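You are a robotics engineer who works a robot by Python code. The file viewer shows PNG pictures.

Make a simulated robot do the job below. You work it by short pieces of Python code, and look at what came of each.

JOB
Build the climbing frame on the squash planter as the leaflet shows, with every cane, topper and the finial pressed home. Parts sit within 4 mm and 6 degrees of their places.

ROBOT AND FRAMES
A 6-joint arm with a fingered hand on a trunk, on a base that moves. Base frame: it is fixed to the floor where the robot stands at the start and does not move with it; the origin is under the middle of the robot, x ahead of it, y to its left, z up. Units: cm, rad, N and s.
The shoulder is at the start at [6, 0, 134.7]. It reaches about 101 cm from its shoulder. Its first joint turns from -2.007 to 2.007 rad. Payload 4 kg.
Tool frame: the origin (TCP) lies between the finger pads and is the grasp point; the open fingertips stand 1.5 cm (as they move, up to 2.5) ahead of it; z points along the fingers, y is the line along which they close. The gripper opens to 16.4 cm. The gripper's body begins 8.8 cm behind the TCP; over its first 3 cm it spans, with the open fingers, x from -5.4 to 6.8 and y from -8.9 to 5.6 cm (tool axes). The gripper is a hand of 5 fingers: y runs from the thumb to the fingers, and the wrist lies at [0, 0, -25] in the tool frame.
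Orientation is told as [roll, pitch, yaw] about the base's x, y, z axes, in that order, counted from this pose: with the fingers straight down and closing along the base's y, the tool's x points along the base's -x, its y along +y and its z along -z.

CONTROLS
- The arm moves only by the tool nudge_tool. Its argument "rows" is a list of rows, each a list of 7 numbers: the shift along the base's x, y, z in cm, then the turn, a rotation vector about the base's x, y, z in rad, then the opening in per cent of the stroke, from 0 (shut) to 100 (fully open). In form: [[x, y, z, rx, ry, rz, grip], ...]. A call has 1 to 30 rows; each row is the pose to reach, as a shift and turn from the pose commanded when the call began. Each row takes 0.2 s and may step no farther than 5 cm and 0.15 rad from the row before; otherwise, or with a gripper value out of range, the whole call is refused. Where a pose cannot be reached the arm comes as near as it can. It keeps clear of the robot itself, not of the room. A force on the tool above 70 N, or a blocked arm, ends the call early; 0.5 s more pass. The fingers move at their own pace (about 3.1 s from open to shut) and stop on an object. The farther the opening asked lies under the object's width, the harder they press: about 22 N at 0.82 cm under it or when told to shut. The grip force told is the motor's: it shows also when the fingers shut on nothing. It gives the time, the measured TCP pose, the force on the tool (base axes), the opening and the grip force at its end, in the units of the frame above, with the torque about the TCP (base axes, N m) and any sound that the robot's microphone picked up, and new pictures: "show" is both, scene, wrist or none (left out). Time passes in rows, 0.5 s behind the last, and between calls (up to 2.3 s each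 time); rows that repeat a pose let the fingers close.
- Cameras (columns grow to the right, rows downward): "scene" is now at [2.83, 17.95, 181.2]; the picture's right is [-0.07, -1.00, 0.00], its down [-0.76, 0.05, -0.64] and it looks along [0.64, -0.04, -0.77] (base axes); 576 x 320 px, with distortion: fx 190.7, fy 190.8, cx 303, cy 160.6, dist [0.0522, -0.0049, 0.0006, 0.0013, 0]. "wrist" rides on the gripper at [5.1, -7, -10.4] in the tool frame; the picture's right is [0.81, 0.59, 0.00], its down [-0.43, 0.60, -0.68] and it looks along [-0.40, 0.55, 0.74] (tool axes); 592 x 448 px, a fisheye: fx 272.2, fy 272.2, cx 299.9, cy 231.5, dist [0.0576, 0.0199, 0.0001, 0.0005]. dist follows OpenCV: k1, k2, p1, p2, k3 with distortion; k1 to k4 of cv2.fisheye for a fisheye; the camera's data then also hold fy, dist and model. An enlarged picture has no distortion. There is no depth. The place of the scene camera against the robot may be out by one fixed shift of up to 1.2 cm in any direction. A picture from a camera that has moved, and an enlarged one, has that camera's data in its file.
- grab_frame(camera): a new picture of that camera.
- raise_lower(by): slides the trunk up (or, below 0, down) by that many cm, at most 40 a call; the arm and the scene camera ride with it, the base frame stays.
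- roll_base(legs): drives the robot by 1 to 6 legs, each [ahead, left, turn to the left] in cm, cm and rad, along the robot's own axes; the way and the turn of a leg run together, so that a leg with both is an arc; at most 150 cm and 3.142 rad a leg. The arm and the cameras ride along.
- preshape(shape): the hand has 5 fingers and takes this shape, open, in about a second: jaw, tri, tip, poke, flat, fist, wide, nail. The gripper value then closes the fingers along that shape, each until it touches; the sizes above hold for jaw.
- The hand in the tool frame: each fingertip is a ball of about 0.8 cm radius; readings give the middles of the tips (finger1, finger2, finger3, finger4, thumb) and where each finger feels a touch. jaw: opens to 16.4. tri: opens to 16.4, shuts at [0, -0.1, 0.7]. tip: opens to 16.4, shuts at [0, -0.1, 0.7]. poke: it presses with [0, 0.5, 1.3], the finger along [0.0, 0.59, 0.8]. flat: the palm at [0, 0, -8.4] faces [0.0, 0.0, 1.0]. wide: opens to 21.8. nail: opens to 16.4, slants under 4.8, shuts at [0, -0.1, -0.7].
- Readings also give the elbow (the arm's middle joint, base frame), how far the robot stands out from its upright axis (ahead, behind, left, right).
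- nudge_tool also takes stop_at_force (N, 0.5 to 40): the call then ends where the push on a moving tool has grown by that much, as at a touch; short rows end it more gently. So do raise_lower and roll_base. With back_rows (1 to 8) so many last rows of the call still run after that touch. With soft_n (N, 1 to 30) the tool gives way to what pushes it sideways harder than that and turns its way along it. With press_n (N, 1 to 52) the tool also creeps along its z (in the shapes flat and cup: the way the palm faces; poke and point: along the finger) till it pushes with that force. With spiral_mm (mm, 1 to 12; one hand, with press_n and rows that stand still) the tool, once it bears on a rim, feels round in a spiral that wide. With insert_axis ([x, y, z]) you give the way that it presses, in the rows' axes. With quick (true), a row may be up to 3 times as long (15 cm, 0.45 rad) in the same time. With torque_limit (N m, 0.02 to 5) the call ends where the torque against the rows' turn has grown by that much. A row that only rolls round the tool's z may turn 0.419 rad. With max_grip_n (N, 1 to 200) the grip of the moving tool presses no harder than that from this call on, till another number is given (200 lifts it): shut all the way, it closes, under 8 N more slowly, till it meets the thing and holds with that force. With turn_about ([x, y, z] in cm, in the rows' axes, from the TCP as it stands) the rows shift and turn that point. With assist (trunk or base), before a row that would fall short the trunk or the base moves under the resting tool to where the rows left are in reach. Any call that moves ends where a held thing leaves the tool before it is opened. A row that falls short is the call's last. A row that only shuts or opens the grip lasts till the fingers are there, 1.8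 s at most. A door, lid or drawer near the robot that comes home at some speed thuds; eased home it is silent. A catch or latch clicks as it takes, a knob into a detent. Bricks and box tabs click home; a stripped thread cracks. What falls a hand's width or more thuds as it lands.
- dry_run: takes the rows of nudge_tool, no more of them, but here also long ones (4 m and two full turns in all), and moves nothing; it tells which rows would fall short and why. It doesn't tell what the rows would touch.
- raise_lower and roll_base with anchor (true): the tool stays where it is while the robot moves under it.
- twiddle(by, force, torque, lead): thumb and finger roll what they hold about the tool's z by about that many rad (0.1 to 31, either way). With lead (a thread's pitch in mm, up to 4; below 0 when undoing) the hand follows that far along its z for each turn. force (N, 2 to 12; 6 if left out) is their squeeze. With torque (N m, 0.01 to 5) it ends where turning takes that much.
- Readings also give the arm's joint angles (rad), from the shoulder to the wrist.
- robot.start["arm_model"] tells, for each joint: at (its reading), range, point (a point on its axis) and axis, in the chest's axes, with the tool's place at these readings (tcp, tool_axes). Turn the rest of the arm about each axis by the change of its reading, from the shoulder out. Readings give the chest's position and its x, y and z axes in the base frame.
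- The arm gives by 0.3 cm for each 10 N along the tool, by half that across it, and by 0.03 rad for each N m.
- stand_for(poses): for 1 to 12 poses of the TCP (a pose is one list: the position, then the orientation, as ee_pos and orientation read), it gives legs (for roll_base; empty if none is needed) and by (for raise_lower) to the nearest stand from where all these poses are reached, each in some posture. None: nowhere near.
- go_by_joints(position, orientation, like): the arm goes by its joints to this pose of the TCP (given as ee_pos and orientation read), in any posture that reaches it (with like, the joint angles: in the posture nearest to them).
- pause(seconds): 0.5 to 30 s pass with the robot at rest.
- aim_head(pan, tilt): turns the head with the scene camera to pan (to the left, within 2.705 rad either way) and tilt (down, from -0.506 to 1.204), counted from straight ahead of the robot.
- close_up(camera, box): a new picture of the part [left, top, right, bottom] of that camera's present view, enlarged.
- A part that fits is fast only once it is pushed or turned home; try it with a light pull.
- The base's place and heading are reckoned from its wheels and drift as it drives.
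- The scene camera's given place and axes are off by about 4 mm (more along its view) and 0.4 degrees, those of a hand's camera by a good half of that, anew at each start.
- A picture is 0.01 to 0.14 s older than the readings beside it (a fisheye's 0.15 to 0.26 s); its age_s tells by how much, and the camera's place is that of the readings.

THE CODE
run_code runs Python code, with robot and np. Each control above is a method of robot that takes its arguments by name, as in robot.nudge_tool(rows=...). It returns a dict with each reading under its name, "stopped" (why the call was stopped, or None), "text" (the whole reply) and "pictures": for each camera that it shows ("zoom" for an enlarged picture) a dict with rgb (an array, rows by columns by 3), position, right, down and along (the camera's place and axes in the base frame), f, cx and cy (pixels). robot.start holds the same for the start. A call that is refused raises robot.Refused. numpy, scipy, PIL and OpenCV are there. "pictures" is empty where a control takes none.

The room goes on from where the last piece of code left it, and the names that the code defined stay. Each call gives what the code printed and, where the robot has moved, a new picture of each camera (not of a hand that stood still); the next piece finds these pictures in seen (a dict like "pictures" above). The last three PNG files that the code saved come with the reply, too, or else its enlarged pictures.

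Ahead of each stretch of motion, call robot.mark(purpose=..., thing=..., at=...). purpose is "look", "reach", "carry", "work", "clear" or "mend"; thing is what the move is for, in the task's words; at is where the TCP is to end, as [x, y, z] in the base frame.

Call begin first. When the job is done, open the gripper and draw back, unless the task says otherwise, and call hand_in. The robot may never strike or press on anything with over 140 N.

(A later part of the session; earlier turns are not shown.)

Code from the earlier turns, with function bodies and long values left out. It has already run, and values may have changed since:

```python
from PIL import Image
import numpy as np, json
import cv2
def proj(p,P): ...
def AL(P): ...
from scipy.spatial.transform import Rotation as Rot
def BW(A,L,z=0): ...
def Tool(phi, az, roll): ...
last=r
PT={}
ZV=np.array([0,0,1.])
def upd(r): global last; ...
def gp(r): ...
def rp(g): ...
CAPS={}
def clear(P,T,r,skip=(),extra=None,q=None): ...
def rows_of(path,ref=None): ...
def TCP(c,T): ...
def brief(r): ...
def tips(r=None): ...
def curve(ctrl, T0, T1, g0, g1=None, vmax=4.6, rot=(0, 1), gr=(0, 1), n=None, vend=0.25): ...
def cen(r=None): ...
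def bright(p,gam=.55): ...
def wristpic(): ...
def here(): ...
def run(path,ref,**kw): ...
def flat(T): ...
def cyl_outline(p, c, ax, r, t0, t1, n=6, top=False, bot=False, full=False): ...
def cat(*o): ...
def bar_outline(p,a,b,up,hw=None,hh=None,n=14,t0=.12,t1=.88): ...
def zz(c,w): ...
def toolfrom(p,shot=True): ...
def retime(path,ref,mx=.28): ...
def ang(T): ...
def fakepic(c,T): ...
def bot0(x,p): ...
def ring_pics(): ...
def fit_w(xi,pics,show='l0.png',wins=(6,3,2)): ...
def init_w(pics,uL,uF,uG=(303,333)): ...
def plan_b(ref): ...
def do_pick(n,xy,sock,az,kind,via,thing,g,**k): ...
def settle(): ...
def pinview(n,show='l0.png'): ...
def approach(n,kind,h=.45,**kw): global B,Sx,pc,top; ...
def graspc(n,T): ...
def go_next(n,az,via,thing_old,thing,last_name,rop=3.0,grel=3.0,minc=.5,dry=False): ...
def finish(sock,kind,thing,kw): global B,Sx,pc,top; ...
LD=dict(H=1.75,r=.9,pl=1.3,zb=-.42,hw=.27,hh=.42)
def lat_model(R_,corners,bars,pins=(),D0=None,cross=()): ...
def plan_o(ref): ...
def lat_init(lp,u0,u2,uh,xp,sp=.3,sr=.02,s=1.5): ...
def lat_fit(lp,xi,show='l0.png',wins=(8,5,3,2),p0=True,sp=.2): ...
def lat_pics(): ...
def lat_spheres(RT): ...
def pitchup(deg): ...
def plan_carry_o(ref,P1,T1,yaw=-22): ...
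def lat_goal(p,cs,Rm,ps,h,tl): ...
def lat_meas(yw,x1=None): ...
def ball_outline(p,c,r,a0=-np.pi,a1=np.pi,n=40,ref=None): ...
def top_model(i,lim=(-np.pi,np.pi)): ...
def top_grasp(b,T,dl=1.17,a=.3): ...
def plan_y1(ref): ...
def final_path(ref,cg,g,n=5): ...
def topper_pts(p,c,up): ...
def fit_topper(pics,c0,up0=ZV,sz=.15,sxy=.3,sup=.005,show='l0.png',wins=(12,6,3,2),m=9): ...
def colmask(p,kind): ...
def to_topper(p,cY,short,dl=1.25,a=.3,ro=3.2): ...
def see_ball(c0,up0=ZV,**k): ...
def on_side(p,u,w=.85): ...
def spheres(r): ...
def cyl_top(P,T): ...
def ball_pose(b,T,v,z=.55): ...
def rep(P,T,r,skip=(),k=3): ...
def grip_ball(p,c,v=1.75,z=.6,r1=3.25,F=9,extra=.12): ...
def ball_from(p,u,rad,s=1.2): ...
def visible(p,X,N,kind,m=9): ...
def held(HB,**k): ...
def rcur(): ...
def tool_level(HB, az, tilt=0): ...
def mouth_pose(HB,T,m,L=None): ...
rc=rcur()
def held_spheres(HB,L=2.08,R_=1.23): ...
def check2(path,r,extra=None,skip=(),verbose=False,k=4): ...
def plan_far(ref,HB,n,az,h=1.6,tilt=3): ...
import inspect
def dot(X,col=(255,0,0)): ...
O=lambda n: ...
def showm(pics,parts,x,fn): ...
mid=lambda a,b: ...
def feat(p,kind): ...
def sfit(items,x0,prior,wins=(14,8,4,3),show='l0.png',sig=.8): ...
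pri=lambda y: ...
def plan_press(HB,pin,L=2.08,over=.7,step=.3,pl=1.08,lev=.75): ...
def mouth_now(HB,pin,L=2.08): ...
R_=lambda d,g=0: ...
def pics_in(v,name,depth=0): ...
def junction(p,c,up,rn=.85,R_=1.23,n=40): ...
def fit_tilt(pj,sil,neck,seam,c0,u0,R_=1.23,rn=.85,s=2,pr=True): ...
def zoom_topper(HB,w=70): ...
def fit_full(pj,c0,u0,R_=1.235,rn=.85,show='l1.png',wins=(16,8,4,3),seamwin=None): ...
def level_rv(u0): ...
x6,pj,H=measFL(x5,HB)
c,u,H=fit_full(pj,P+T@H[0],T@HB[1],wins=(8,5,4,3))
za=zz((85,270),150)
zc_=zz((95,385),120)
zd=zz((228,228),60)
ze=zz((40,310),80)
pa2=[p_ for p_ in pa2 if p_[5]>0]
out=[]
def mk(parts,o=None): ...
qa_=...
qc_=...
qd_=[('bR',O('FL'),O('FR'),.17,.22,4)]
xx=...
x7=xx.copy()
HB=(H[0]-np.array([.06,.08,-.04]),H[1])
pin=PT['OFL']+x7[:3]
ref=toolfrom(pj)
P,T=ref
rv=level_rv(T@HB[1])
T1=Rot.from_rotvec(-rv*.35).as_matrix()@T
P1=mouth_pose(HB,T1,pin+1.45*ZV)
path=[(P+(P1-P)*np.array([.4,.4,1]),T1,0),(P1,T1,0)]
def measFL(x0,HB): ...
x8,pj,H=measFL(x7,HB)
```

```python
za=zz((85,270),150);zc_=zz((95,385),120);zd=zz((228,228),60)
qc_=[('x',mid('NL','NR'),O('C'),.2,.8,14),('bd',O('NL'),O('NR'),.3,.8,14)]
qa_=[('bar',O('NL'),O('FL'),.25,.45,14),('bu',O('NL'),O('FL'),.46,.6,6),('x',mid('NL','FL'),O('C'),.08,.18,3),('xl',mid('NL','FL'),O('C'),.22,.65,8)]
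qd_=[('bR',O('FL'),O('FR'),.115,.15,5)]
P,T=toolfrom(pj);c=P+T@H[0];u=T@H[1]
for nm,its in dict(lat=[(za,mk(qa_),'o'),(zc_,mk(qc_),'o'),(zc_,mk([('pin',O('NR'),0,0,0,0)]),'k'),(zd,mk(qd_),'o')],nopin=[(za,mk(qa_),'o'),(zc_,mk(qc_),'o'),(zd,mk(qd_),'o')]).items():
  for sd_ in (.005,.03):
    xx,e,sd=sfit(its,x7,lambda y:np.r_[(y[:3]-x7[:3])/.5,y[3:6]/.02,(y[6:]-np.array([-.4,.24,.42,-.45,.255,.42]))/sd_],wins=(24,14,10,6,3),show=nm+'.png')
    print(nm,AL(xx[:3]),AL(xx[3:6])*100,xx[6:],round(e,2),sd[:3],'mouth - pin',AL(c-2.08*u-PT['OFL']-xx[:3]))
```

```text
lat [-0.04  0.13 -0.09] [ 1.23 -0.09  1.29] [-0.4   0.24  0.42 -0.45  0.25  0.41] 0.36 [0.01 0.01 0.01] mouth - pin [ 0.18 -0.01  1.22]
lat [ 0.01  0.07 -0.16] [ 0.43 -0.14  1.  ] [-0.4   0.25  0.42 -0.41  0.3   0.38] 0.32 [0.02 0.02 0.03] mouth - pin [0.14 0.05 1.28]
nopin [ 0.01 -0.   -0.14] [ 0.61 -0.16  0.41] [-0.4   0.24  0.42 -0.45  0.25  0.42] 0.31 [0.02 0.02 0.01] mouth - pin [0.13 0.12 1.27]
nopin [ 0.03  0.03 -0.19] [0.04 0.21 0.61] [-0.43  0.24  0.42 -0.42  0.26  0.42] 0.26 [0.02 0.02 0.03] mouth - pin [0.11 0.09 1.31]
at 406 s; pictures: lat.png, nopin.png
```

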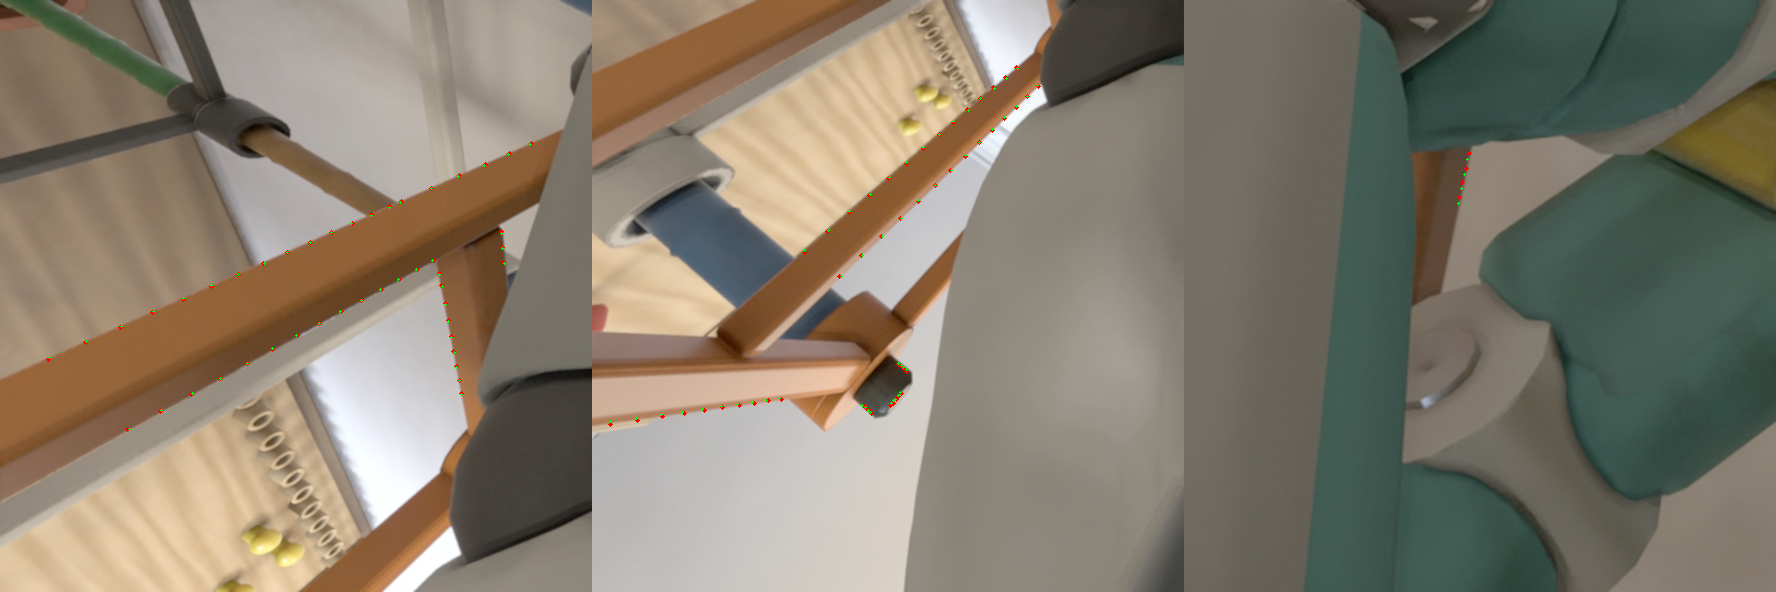

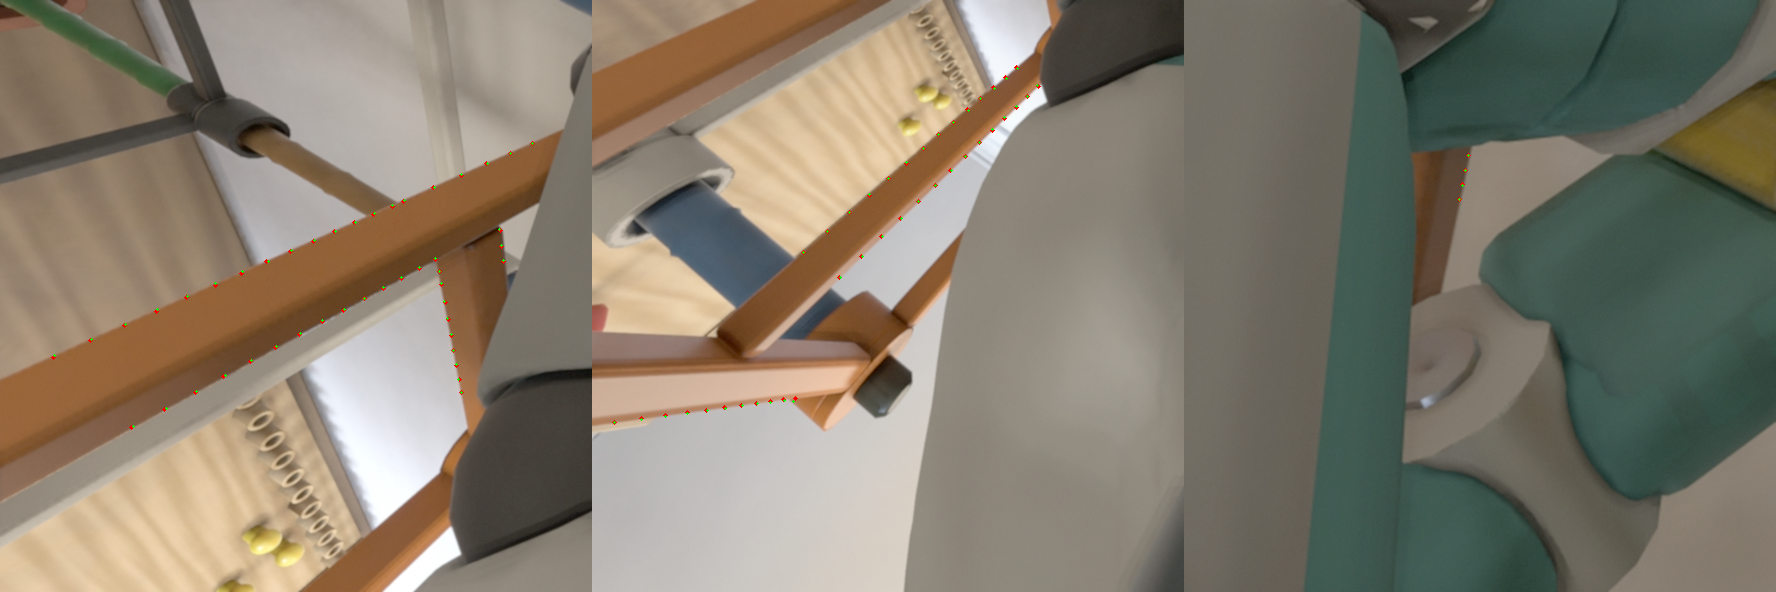

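```python
x8=xx.copy();HB=H
r=upd(robot.nudge_tool(rows=[R_(BW(-.12,-.1,-.04))]));settle();brief(last)
def measFL(x0,HB):
    za=zz((85,270),150);zc_=zz((95,385),120);zd=zz((228,228),60);out=[]
    pj=zoom_topper(HB,76);P,T=toolfrom(pj);c,u,H=fit_full(pj,P+T@HB[0],T@HB[1],wins=(10,6,4,3))
    for pin_ in (1,0):
        xx,e,sd=sfit([(za,mk(qa_),'o'),(zc_,mk(qc_),'o'),(zd,mk(qd_),'o')]+[(zc_,mk([('pin',O('NR'),0,0,0,0)]),'k')]*pin_,x0,lambda y:np.r_[(y[:3]-x0[:3])/.5,y[3:6]/.02,(y[6:]-np.array([-.4,.24,.42,-.45,.255,.42]))/.03],wins=(24,14,8,4,3))
        print(AL(xx[:3]),AL(xx[3:6])*100,xx[6:],round(e,2),'mouth - pin',AL(c-2.08*u-PT['OFL']-xx[:3]))
    return xx,pj,H
x9,pj,H=measFL(x8,HB)
```

```text
t 406.9 stopped None tipsC [ 91.9   46.71 136.58] F(A,L,z) [ 0.55 -0.48  0.5 ] w 3.56 gf 8.6 q [-0.84  0.76  0.93  2.04 -0.73 -1.18]
    mean force: [0.07, 0.06, -0.16]
    touch: [[0.73, -0.53, 0.12], -, [-0.62, 0.45, 0.22], [-1.71, -0.79, 0.35], [-0.27, -1.86, 0.37]]
n {'s': 59, 'n': 14, 'j': 20} res 0.0033 up [-0.05  0.02  1.  ] H (array([-0.44, -0.67,  0.33]), array([ 0.58,  0.69, -0.43])) level phi 25.2 roll 50.0
[-0.16  0.07 -0.14] [ 0.35 -0.24  0.67] [-0.4   0.25  0.42 -0.41  0.31  0.37] 0.36 mouth - pin [-0.04 -0.05  1.22]
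[-0.15  0.05 -0.15] [0.25 0.07 0.47] [-0.42  0.24  0.43 -0.43  0.25  0.42] 0.28 mouth - pin [-0.05 -0.02  1.23]
at 407 s; pictures: scene, wrist, w0.png, l1.png, l0.png
```

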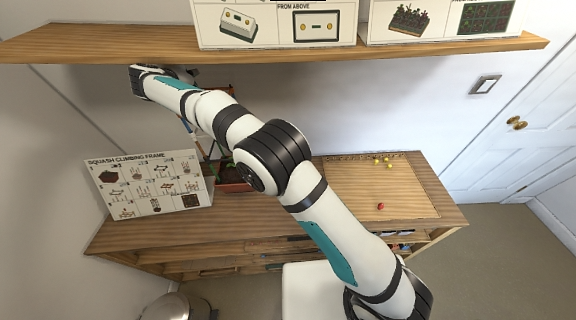

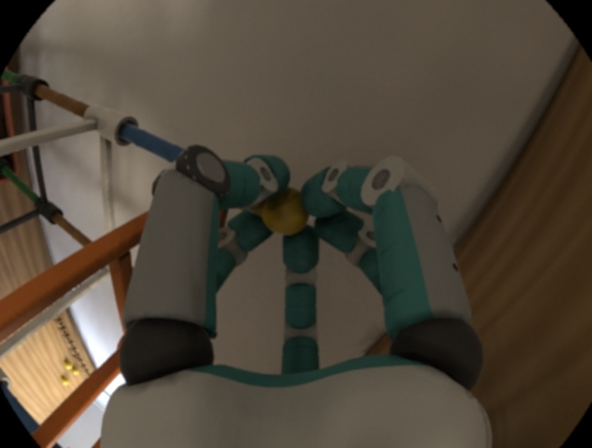

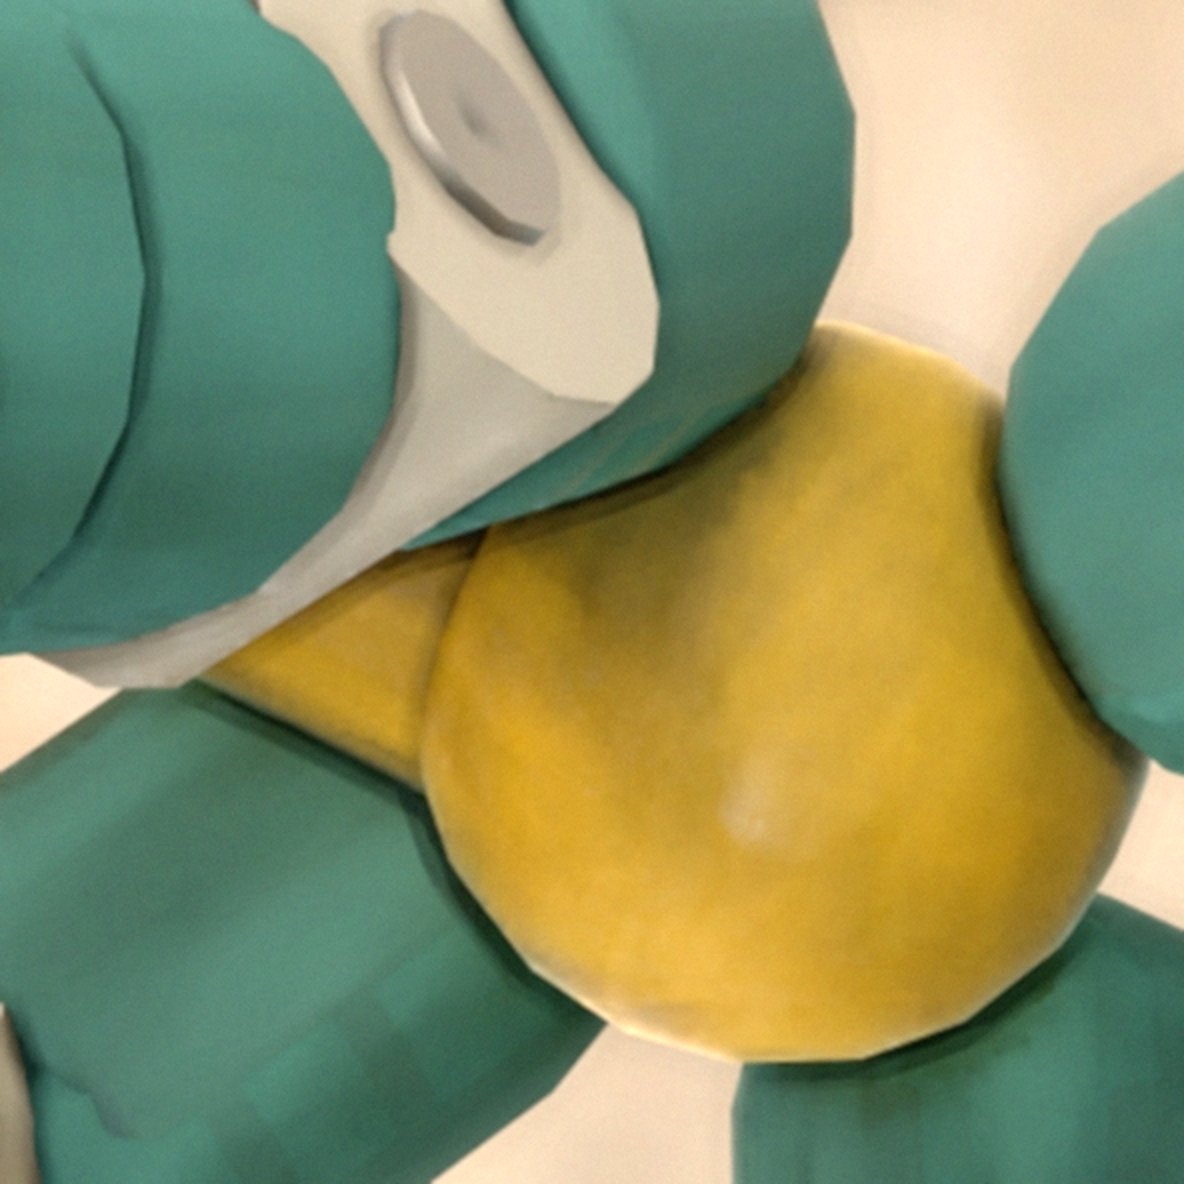

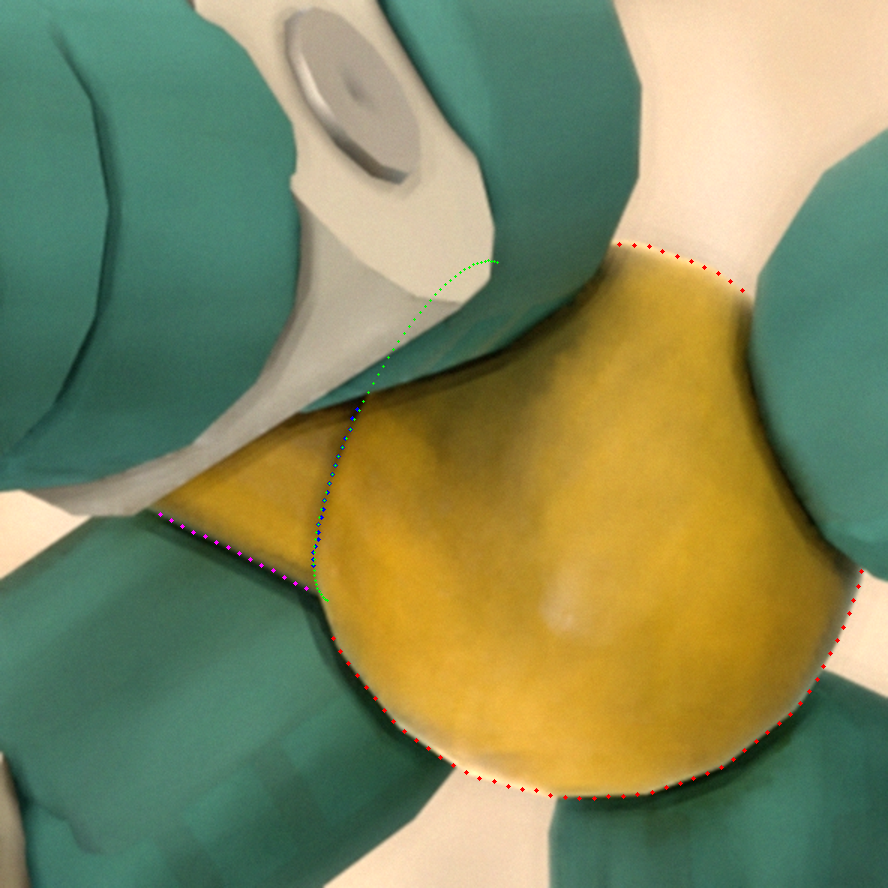

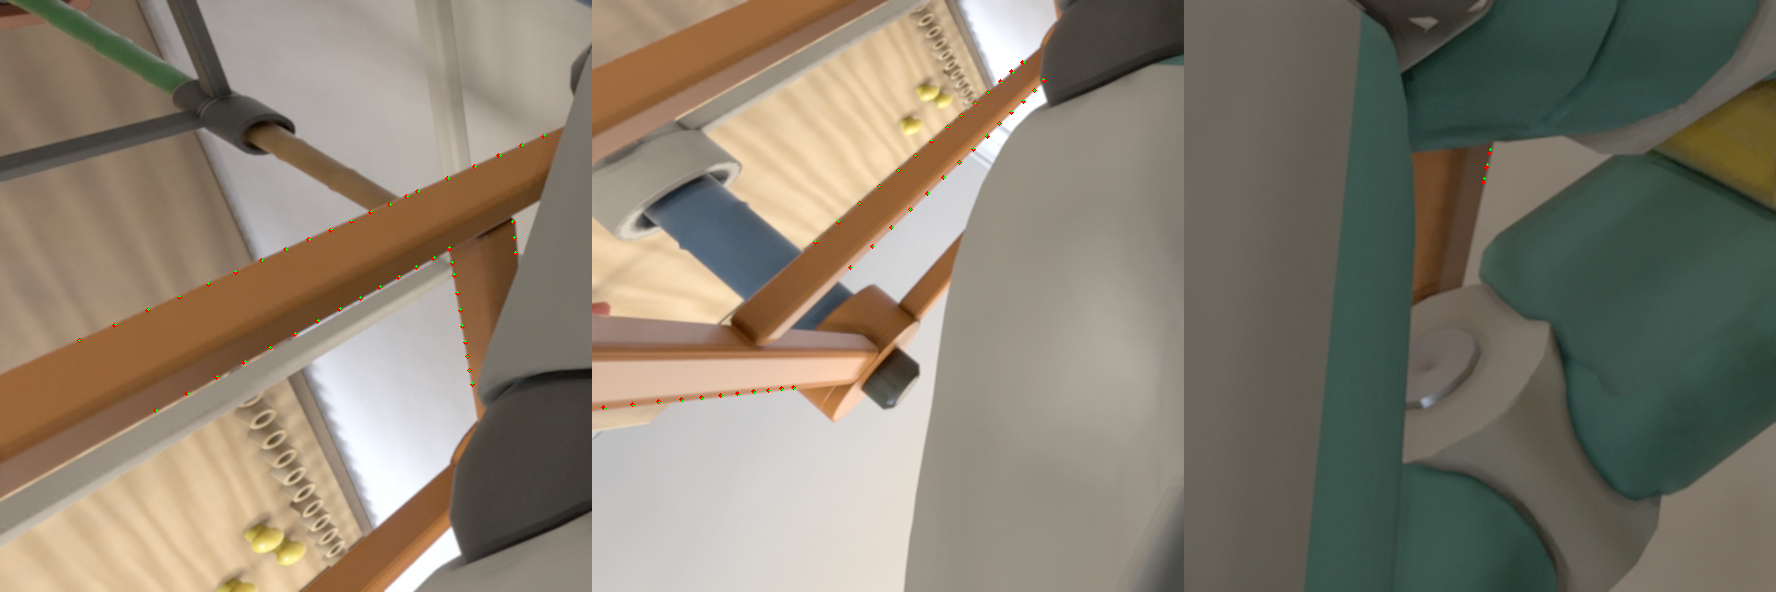

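```python
HB=H;pin=PT['OFL']+x9[:3];z0=cen()[2]
d=BW(.07,0,0)
rows=[R_(d-z*ZV) for z in np.arange(.05,2.3,.2)]
r=upd(robot.nudge_tool(rows=rows,stop_at_force=11));brief(r);mouth_now(HB,pin);tips();print('went down',z0-cen()[2])
```

```text
t 410.0 stopped stopped in row 12: the force on the tool changed by as much as was asked; the commanded pose now lies on the row's line, as far along as the tool got tipsC [ 91.87  46.66 135.26] F(A,L,z) [1.11 0.69 4.1 ] w 3.53 gf 12.5 q [-0.83  0.76  0.96  2.   -0.71 -1.13]
    touch: [[0.76, -0.45, 0.14], -, [-0.6, 0.79, 0.08], [-1.61, -0.6, 0.37], [-0.26, -1.79, 0.42]]
    joints allow a turn about the tool's z of: [4.014, -1.745]
    heard: snap
    stopped in row 12: the force on the tool changed by as much as was asked; the commanded pose now lies on the row's line, as far along as the tool got
mouth - pin [ 0.15 -0.04 -0.11] up [-0.05  0.02  1.  ]
r [1.43 1.28 1.45 2.13 2.2 ] rel(A,L,z) [array([-0.59,  1.22,  0.84]), array([-0.12, -0.08,  1.44]), array([-0.28, -1.4 ,  0.78]), array([-0.65, -1.45, -1.44]), array([-0.99,  1.25, -1.53])]
went down 1.319244311952076
at 410 s; pictures: scene, wrist
```

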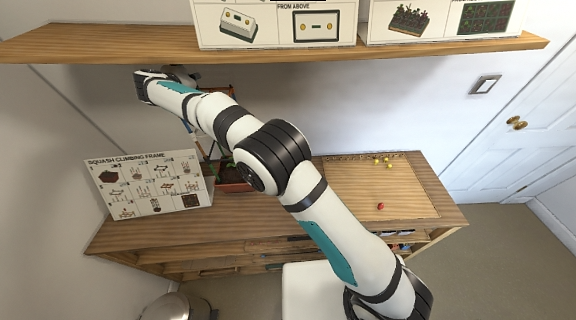

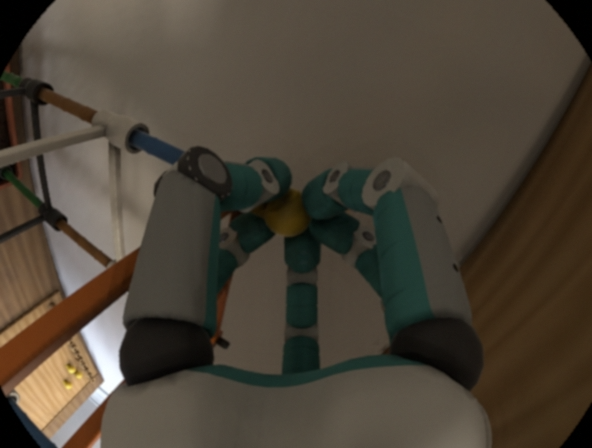

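```python
pj=zoom_topper((HB[0]+np.array([.07,.08,-.05]),HB[1]),76);P,T=toolfrom(pj);c,u,H=fit_full(pj,P+T@(HB[0]+np.array([.07,.08,-.05])),T@HB[1],wins=(10,6,4,3))
za=zz((85,285),150)
qa2=[('bar',O('NL'),O('FL'),.25,.43,14),('bu',O('NL'),O('FL'),.44,.5,4)]
print('ball - map',AL(c-PT['OFL']),'lattice before',AL(x9[:3]))
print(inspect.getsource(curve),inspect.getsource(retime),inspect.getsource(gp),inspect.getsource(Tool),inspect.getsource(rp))
Image.fromarray(bright(wristpic(),.7)['rgb']).resize((1184,896),Image.LANCZOS).save('w.png')
```

```text
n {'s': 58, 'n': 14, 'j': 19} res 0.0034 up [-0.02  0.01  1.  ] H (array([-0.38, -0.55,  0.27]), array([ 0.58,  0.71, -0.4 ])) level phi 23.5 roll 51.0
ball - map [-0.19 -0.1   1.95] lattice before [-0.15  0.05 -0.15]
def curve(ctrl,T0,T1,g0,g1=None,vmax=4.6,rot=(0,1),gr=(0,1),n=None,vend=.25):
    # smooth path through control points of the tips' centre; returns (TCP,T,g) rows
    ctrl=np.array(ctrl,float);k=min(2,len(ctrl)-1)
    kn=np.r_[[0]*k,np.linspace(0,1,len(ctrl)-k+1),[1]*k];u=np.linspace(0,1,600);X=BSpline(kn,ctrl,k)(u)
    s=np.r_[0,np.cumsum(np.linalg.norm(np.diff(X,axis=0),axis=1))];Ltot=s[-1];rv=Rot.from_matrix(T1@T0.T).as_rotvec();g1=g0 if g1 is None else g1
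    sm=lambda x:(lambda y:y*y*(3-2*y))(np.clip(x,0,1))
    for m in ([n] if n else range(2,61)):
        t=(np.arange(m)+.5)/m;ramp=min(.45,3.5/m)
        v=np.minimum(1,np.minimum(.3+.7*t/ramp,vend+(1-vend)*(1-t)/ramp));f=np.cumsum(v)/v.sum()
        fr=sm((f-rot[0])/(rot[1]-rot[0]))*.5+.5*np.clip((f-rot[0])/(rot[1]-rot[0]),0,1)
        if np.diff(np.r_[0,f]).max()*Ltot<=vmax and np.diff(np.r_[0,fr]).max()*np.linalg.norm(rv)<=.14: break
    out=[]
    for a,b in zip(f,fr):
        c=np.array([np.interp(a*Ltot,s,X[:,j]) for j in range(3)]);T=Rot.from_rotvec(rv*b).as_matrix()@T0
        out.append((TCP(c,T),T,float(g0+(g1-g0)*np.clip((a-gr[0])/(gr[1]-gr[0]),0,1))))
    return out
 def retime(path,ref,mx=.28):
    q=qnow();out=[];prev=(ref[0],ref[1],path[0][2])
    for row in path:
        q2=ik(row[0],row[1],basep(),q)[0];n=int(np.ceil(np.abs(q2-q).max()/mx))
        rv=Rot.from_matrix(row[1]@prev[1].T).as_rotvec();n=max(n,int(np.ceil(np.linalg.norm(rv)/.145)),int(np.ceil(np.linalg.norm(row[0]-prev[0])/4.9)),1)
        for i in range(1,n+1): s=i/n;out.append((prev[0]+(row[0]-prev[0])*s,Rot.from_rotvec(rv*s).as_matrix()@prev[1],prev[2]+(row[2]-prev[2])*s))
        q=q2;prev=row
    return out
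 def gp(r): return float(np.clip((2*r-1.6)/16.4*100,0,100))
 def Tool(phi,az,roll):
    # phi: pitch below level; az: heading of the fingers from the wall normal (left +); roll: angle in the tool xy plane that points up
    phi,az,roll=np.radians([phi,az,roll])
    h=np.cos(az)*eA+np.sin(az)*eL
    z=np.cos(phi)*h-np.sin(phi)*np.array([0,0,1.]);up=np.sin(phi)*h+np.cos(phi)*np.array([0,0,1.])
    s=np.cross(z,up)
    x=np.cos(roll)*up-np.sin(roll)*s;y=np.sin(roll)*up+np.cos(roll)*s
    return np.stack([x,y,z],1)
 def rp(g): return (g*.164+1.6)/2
at 410 s; pictures: w0.png, l1.png, w.png
```

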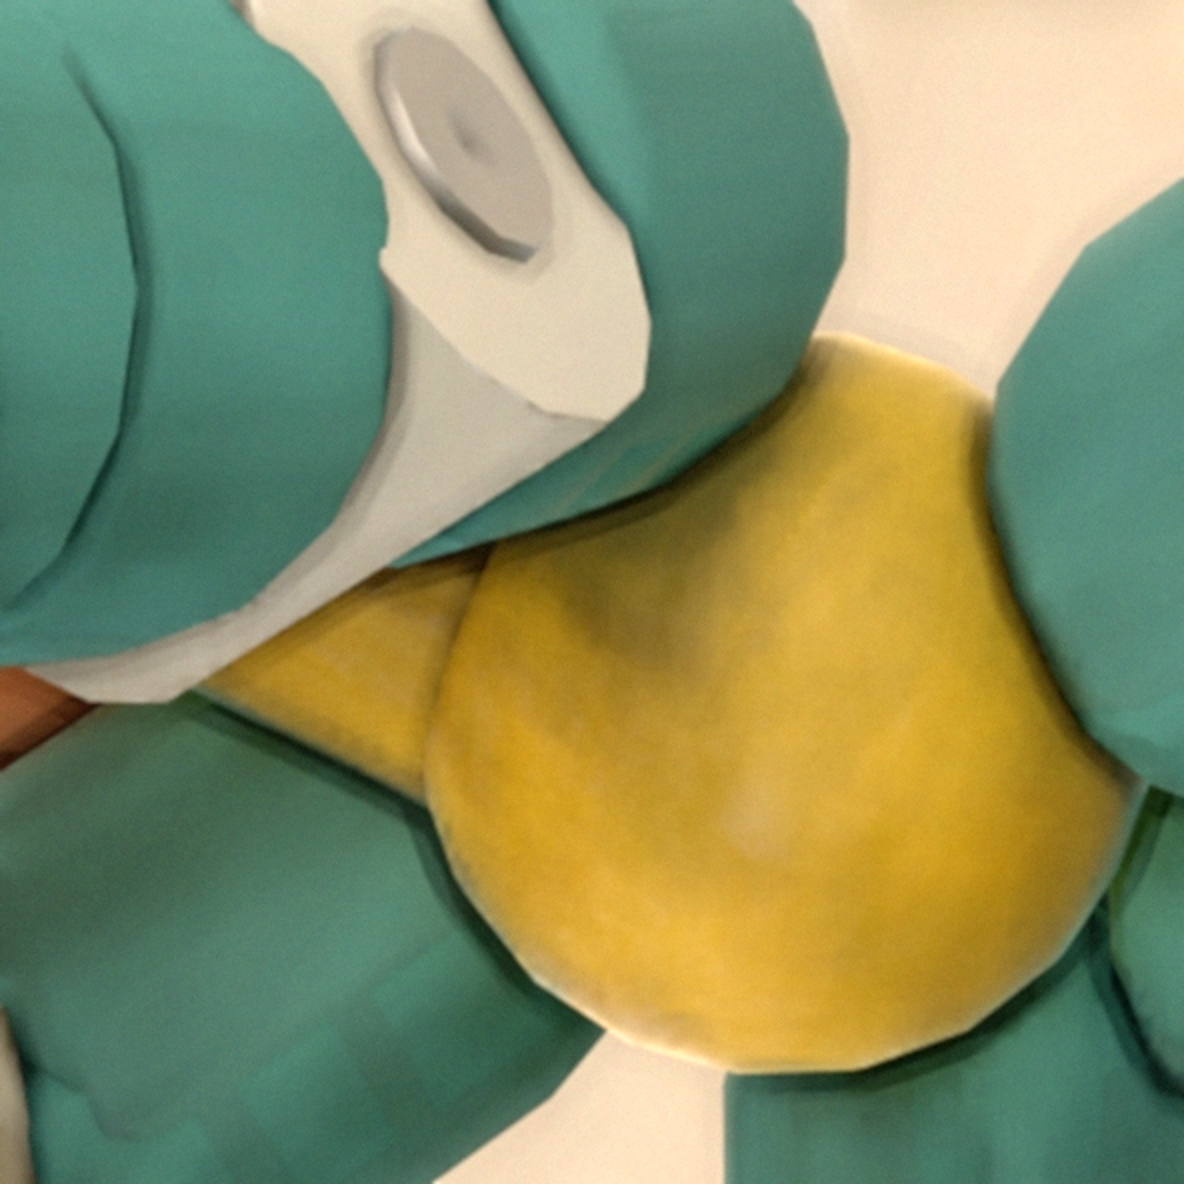

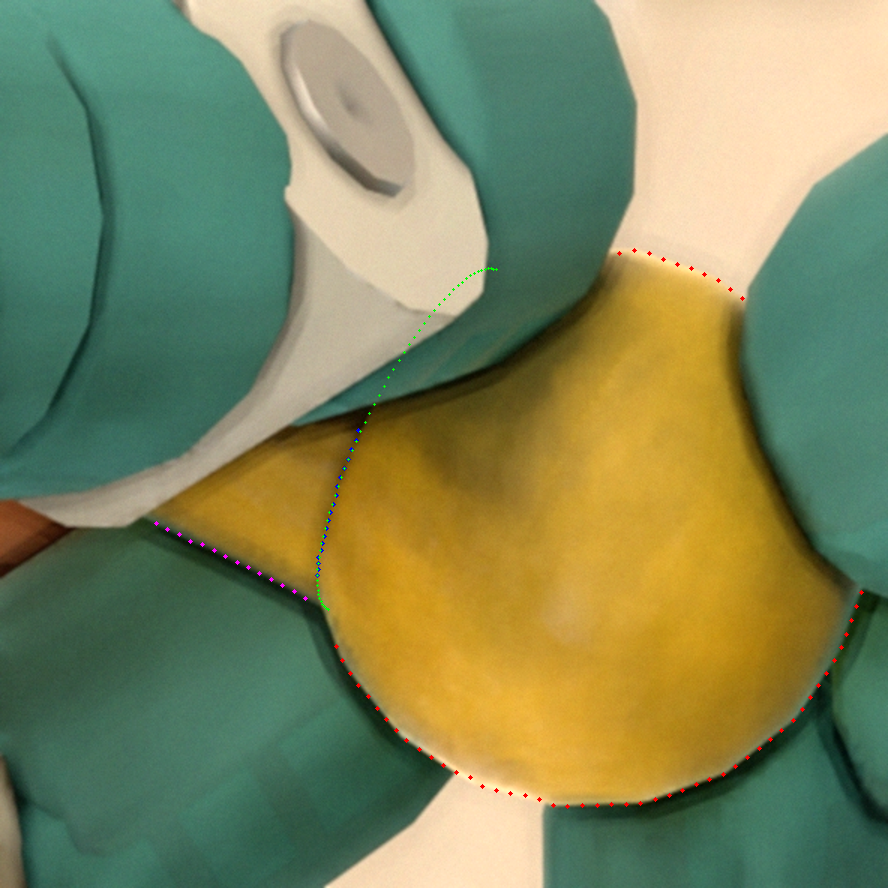

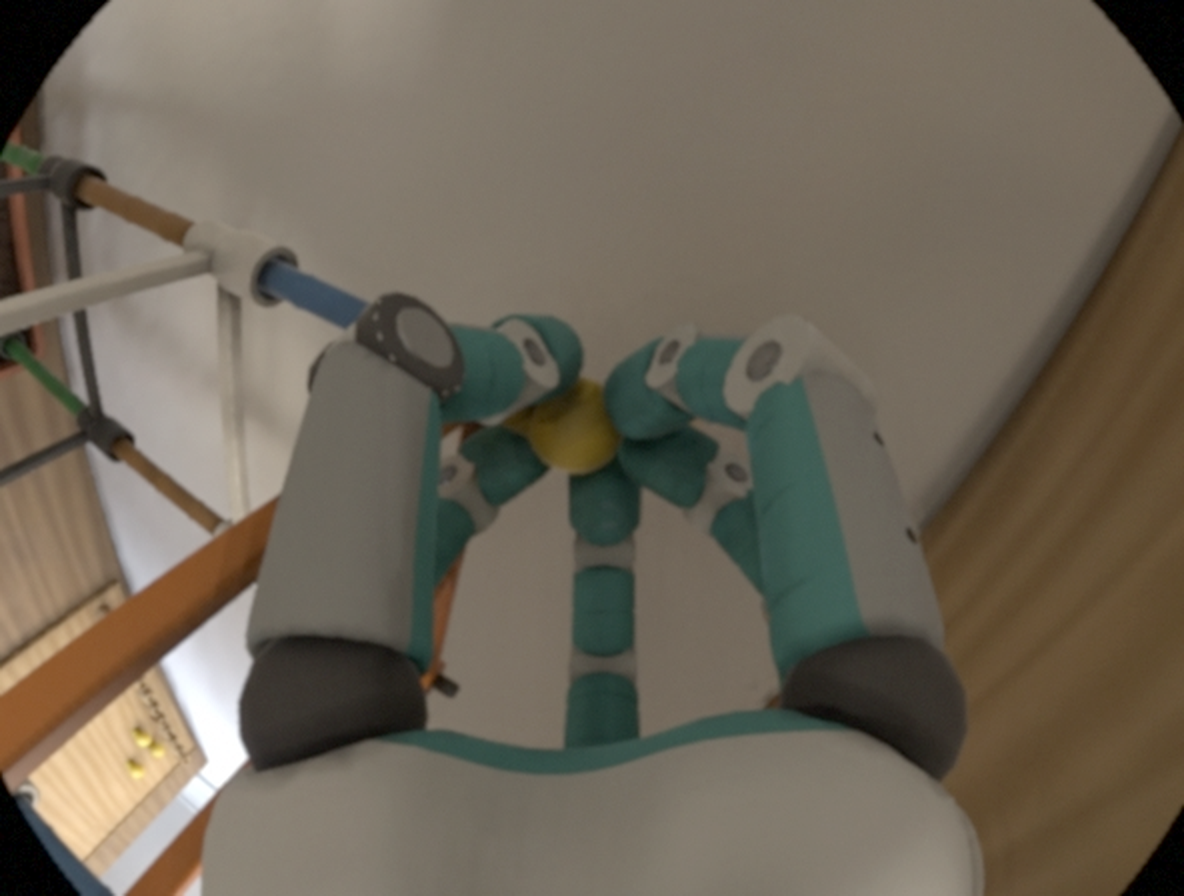

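```python
def add_topper(n,off=None):
    b=PT['O'+n]+(off if off is not None else -.13*ZV);CAPS['t'+n]=(b+2.079*ZV,b+2.08*ZV,1.24);CAPS['tn'+n]=(b+.3*ZV,b+.8*ZV,.85);CAPS.pop('Lp'+n,None)
add_topper('FL',c-2.08*ZV-PT['OFL'])
def hover_tray(n,TY):
    cg=ball_pose(PT[n],TY,2.15)+.7*TY[:,2];return cg-5.3*flat(TY)+3.2*ZV
def plan_out_far(ref,n,TY,ro=2.95,phi=18,h=(.35,1.3,2.4,4.2,5.3)):
    P,T=ref;c0=P+.7*T[:,2];f=flat(T);ph,az=ang(T);ro_=np.degrees(np.arctan2(T[2,1],T[2,0]));Lg=AL(c0)[1]
    T1=Tool(phi,az,ro_);ch=hover_tray(n,TY)
    a=[(P,T,gp(2.6)),(P+h[0]*ZV-.4*f,T,gp(ro))]
    c1=c0+h[0]*ZV-.4*f
    ctrl=[c1,c0-2.5*f+h[1]*ZV,c0-7*f+h[2]*ZV,c0-12*f+h[3]*ZV,c0-17*f+BW(0,-5,h[4]),BW(76.5,Lg-25,138),BW(81,-12,116),ch+BW(-1,7,9),ch]
    pth=curve(ctrl,T,T,gp(ro),gp(3.6),vmax=4.85,gr=(.5,.9),vend=.2,n=27)
    out=[];s=0;prev=c1;S=[]
    for p_,_,g in pth: cc=p_+.7*T[:,2];s+=np.linalg.norm(cc-prev);prev=cc;S.append((cc,s,g))
    for cc,s_,g in S:
        k=np.clip(s_/5,0,1);Ta=Rot.from_rotvec(Rot.from_matrix(T1@T.T).as_rotvec()*k).as_matrix()@T
        k=np.clip((s_-25)/(s-30),0,1);k=k*k*(3-2*k);Tb=Rot.from_rotvec(Rot.from_matrix(TY@T1.T).as_rotvec()*k).as_matrix()@Ta
        out.append((TCP(cc,Tb),Tb,g))
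    return a,out
TY=Tool(25,-12,54)
ref=here();a,path=plan_out_far(ref,'y2',TY)
print([round(float(np.linalg.norm(b[0]-a_[0])),1) for a_,b in zip([a[-1]]+path,path)])
check2(a+path,None,verbose=True)
```

```text
[1.9, 2.9, 3.9, 4.8, 4.8, 4.8, 4.8, 4.8, 4.8, 4.8, 4.8, 4.8, 4.8, 4.8, 4.8, 4.8, 4.8, 4.8, 4.8, 4.8, 4.8, 4.8, 4.8, 4.8, 3.7, 2.6, 1.5]
0 [ 91.82  46.6  135.25] [-0.84  0.77  0.95  2.   -0.71 -1.13] [(-0.4, 'Lb2'), (-0.2, 'tnFL'), (-0.1, 'Lc1')]
1 [ 91.42  46.55 135.6 ] [-0.84  0.76  0.97  2.   -0.72 -1.13] [(-0.3, 'Lc1'), (-0.1, 'Lb2'), (0.1, 'tnFL')]
2 [ 89.65  46.3  136.33] [-0.86  0.69  1.07  1.91 -0.71 -1.03] [(-0.5, 'Lc1'), (0.9, 'tFL'), (1.0, 'Lb1')]
3 [ 86.89  45.93 137.16] [-0.89  0.61  1.21  1.77 -0.73 -0.88] [(0.6, 'Lc1'), (0.9, 'cyl'), (1.2, 'LpNL')]
4 [ 83.22  45.43 138.27] [-0.93  0.52  1.32  1.74 -0.76 -0.83] [(0.9, 'LpNL'), (0.9, 'shelf'), (1.0, 'cyl')]
5 [ 79.01  43.68 139.62] [-0.98  0.4   1.47  1.72 -0.8  -0.78] [(-0.1, 'shelf'), (2.2, 'LpNL'), (3.0, 'Lb0')]
6 [ 76.24  39.86 140.17] [-0.98  0.26  1.64  1.69 -0.8  -0.73] [(0.4, 'shelf'), (4.3, 'Lb0'), (4.5, 'Lc0')]
7 [ 75.57  35.1  139.87] [-0.93  0.15  1.8   1.64 -0.75 -0.68] [(1.1, 'shelf'), (3.2, 'LpNR'), (4.0, 'LsNR')]
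8 [ 75.75  30.31 139.26] [-0.87  0.06  1.92  1.58 -0.69 -0.63] [(1.3, 'shelf'), (2.8, 'LpNR'), (3.6, 'LsNR')]
9 [ 76.2   25.65 138.07] [-0.79 -0.01  2.03  1.5  -0.62 -0.57] [(1.8, 'shelf'), (4.5, 'LpNR'), (4.6, 'LsNR')]
10 [ 76.69  21.18 136.29] [-0.7  -0.07  2.13  1.39 -0.56 -0.48] [(3.3, 'shelf'), (6.3, 'cyl'), (7.5, 'LpNR')]
11 [ 77.2   16.85 134.18] [-0.61 -0.1   2.22  1.25 -0.51 -0.35] [(5.3, 'shelf'), (7.2, 'cyl'), (10.3, 'LpNR')]
12 [ 77.73  12.65 131.86] [-0.52 -0.11  2.29  1.07 -0.47 -0.2 ] [(7.6, 'shelf'), (8.7, 'cyl'), (13.2, 'LsNR')]
13 [ 78.26   8.53 129.38] [-0.42 -0.1   2.35  0.86 -0.45 -0.01] [(10.0, 'shelf'), (10.7, 'cyl'), (16.5, 'LsNR')]
14 [ 78.79   4.48 126.79] [-0.32 -0.07  2.39  0.64 -0.46  0.18] [(12.5, 'shelf'), (12.8, 'cyl'), (17.8, 'wall')]
15 [ 79.3    0.46 124.15] [-0.22 -0.03  2.42  0.43 -0.49  0.35] [(15.0, 'cyl'), (15.0, 'shelf'), (17.2, 'wall')]
16 [ 79.73  -3.56 121.5 ] [-0.12  0.03  2.44  0.25 -0.53  0.49] [(16.7, 'wall'), (17.2, 'cyl'), (17.4, 'shelf')]
17 [ 80.09  -7.58 118.83] [-0.02  0.1   2.44  0.11 -0.59  0.59] [(16.3, 'wall'), (19.4, 'cyl'), (19.8, 'shelf')]
18 [ 80.37 -11.6  116.15] [ 0.08  0.18  2.43 -0.01 -0.64  0.66] [(16.0, 'wall'), (21.8, 'cyl'), (22.3, 'shelf')]
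19 [ 80.56 -15.61 113.45] [ 0.18  0.27  2.41 -0.11 -0.7   0.7 ] [(15.8, 'wall'), (22.8, 'shelf'), (24.2, 'cyl')]
20 [ 80.64 -19.61 110.74] [ 0.27  0.36  2.37 -0.19 -0.75  0.73] [(15.6, 'wall'), (23.0, 'shelf'), (23.5, 'fin')]
21 [ 80.59 -23.6  108.01] [ 0.36  0.45  2.33 -0.27 -0.8   0.74] [(15.6, 'wall'), (20.2, 'fin'), (21.5, 'bench')]
22 [ 80.48 -27.55 105.21] [ 0.45  0.55  2.27 -0.34 -0.83  0.75] [(15.7, 'wall'), (17.4, 'fin'), (18.7, 'bench')]
23 [ 80.44 -31.38 102.26] [ 0.52  0.65  2.19 -0.4  -0.86  0.76] [(15.3, 'fin'), (15.7, 'bench'), (15.7, 'wall')]
24 [ 80.49 -35.07  99.14] [ 0.59  0.76  2.1  -0.46 -0.88  0.77] [(12.6, 'bench'), (13.4, 'fin'), (13.4, 'y2')]
25 [ 80.64 -38.58  95.81] [ 0.65  0.87  2.   -0.52 -0.89  0.78] [(9.2, 'y2'), (9.3, 'bench'), (10.7, 'y4')]
26 [ 80.83 -41.13  93.1 ] [ 0.69  0.96  1.91 -0.57 -0.9   0.79] [(6.4, 'y2'), (6.5, 'bench'), (8.8, 'y4')]
27 [ 81.01 -42.83  91.11] [ 0.72  1.03  1.84 -0.6  -0.89  0.8 ] [(4.6, 'bench'), (4.9, 'y2'), (7.9, 'y4')]
28 [ 81.14 -43.78  89.93] [ 0.73  1.06  1.79 -0.62 -0.89  0.81] [(3.4, 'bench'), (4.3, 'y2'), (7.4, 'y4')]
rows 29 max dq 0.22 ik 0.0 [('Lc1', (-0.51, 2)), ('Lb2', (-0.38, 0)), ('tnFL', (-0.24, 0)), ('shelf', (-0.11, 5))]
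at 410 s; pictures: none, as the robot has not moved
```

```python
def minclear(P,T,r,skip=(),extra=None,q=None):
    c=clear(P,T,r,skip,extra,q);c['cyl']=cyl_top(P,T)+.3;n=min(c,key=c.get);return c[n],n
def best_out(ref,r,bs,hs=np.arange(0,5.1,.2),phis=np.arange(12,27,1.5),lats=(0,),extra=None,skip=()):
    P,T=ref;c0=P+.7*T[:,2];f=flat(T);ph,az=ang(T);ro_=np.degrees(np.arctan2(T[2,1],T[2,0]));lf=np.cross(ZV,f)
    keep={k:v for k,v in CAPS.items() if v[0][2]<128};sk=tuple(keep)+tuple(skip)
    for b in bs:
        res=[]
        for phi in phis:
            T1=Tool(phi,az,ro_)
            o=max(((minclear(TCP(c0-b*f+h*ZV+l*lf,T1),T1,r,sk,extra)+(h,l)) for h in hs for l in lats),key=lambda a:a[0]);res.append((round(float(phi),1),round(float(o[0]),2),o[1],round(float(o[2]),1),o[3]))
        print(b,sorted(res,key=lambda a:-a[1])[:4])
print(ang(ref[1]));best_out(ref,2.9,(0,.5,1.5,3,5,8,11,14))
```

```text
(np.float64(22.6), np.float64(7.8))
0 [(12.0, 0.42, 'tFL', 3.8, 0), (13.5, 0.29, 'cyl', 3.8, 0), (15.0, 0.16, 'cyl', 3.6, 0), (16.5, 0.04, 'cyl', 3.4, 0)]
0.5 [(12.0, 0.43, 'tFL', 3.8, 0), (13.5, 0.3, 'tFL', 3.6, 0), (15.0, 0.18, 'tFL', 3.4, 0), (16.5, 0.07, 'tFL', 3.2, 0)]
1.5 [(12.0, 0.62, 'cyl', 3.8, 0), (13.5, 0.52, 'tFL', 3.4, 0), (15.0, 0.45, 'tFL', 3.2, 0), (16.5, 0.39, 'tFL', 3.0, 0)]
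3 [(12.0, 0.93, 'Lc1', 3.4, 0), (13.5, 0.89, 'cyl', 3.2, 0), (15.0, 0.76, 'cyl', 3.0, 0), (16.5, 0.68, 'Lc1', 2.6, 0)]
5 [(12.0, 1.28, 'Lc1', 3.2, 0), (13.5, 1.22, 'Lc1', 3.0, 0), (15.0, 1.03, 'cyl', 2.8, 0), (16.5, 0.95, 'Lc1', 2.4, 0)]
8 [(12.0, 1.03, 'shelf', 3.6, 0), (13.5, 1.02, 'LpNL', 3.4, 0), (15.0, 0.96, 'LpNL', 3.2, 0), (16.5, 0.9, 'LpNL', 3.0, 0)]
11 [(18.0, 1.01, 'LpNL', 3.2, 0), (16.5, 0.97, 'shelf', 3.4, 0), (15.0, 0.95, 'LpNL', 3.4, 0), (19.5, 0.95, 'LpNL', 3.0, 0)]
14 [(12.0, 1.27, 'shelf', 3.4, 0), (15.0, 1.25, 'LpNL', 3.2, 0), (19.5, 1.24, 'shelf', 3.0, 0), (13.5, 1.2, 'LpNL', 3.2, 0)]
at 410 s; pictures: none, as the robot has not moved
```

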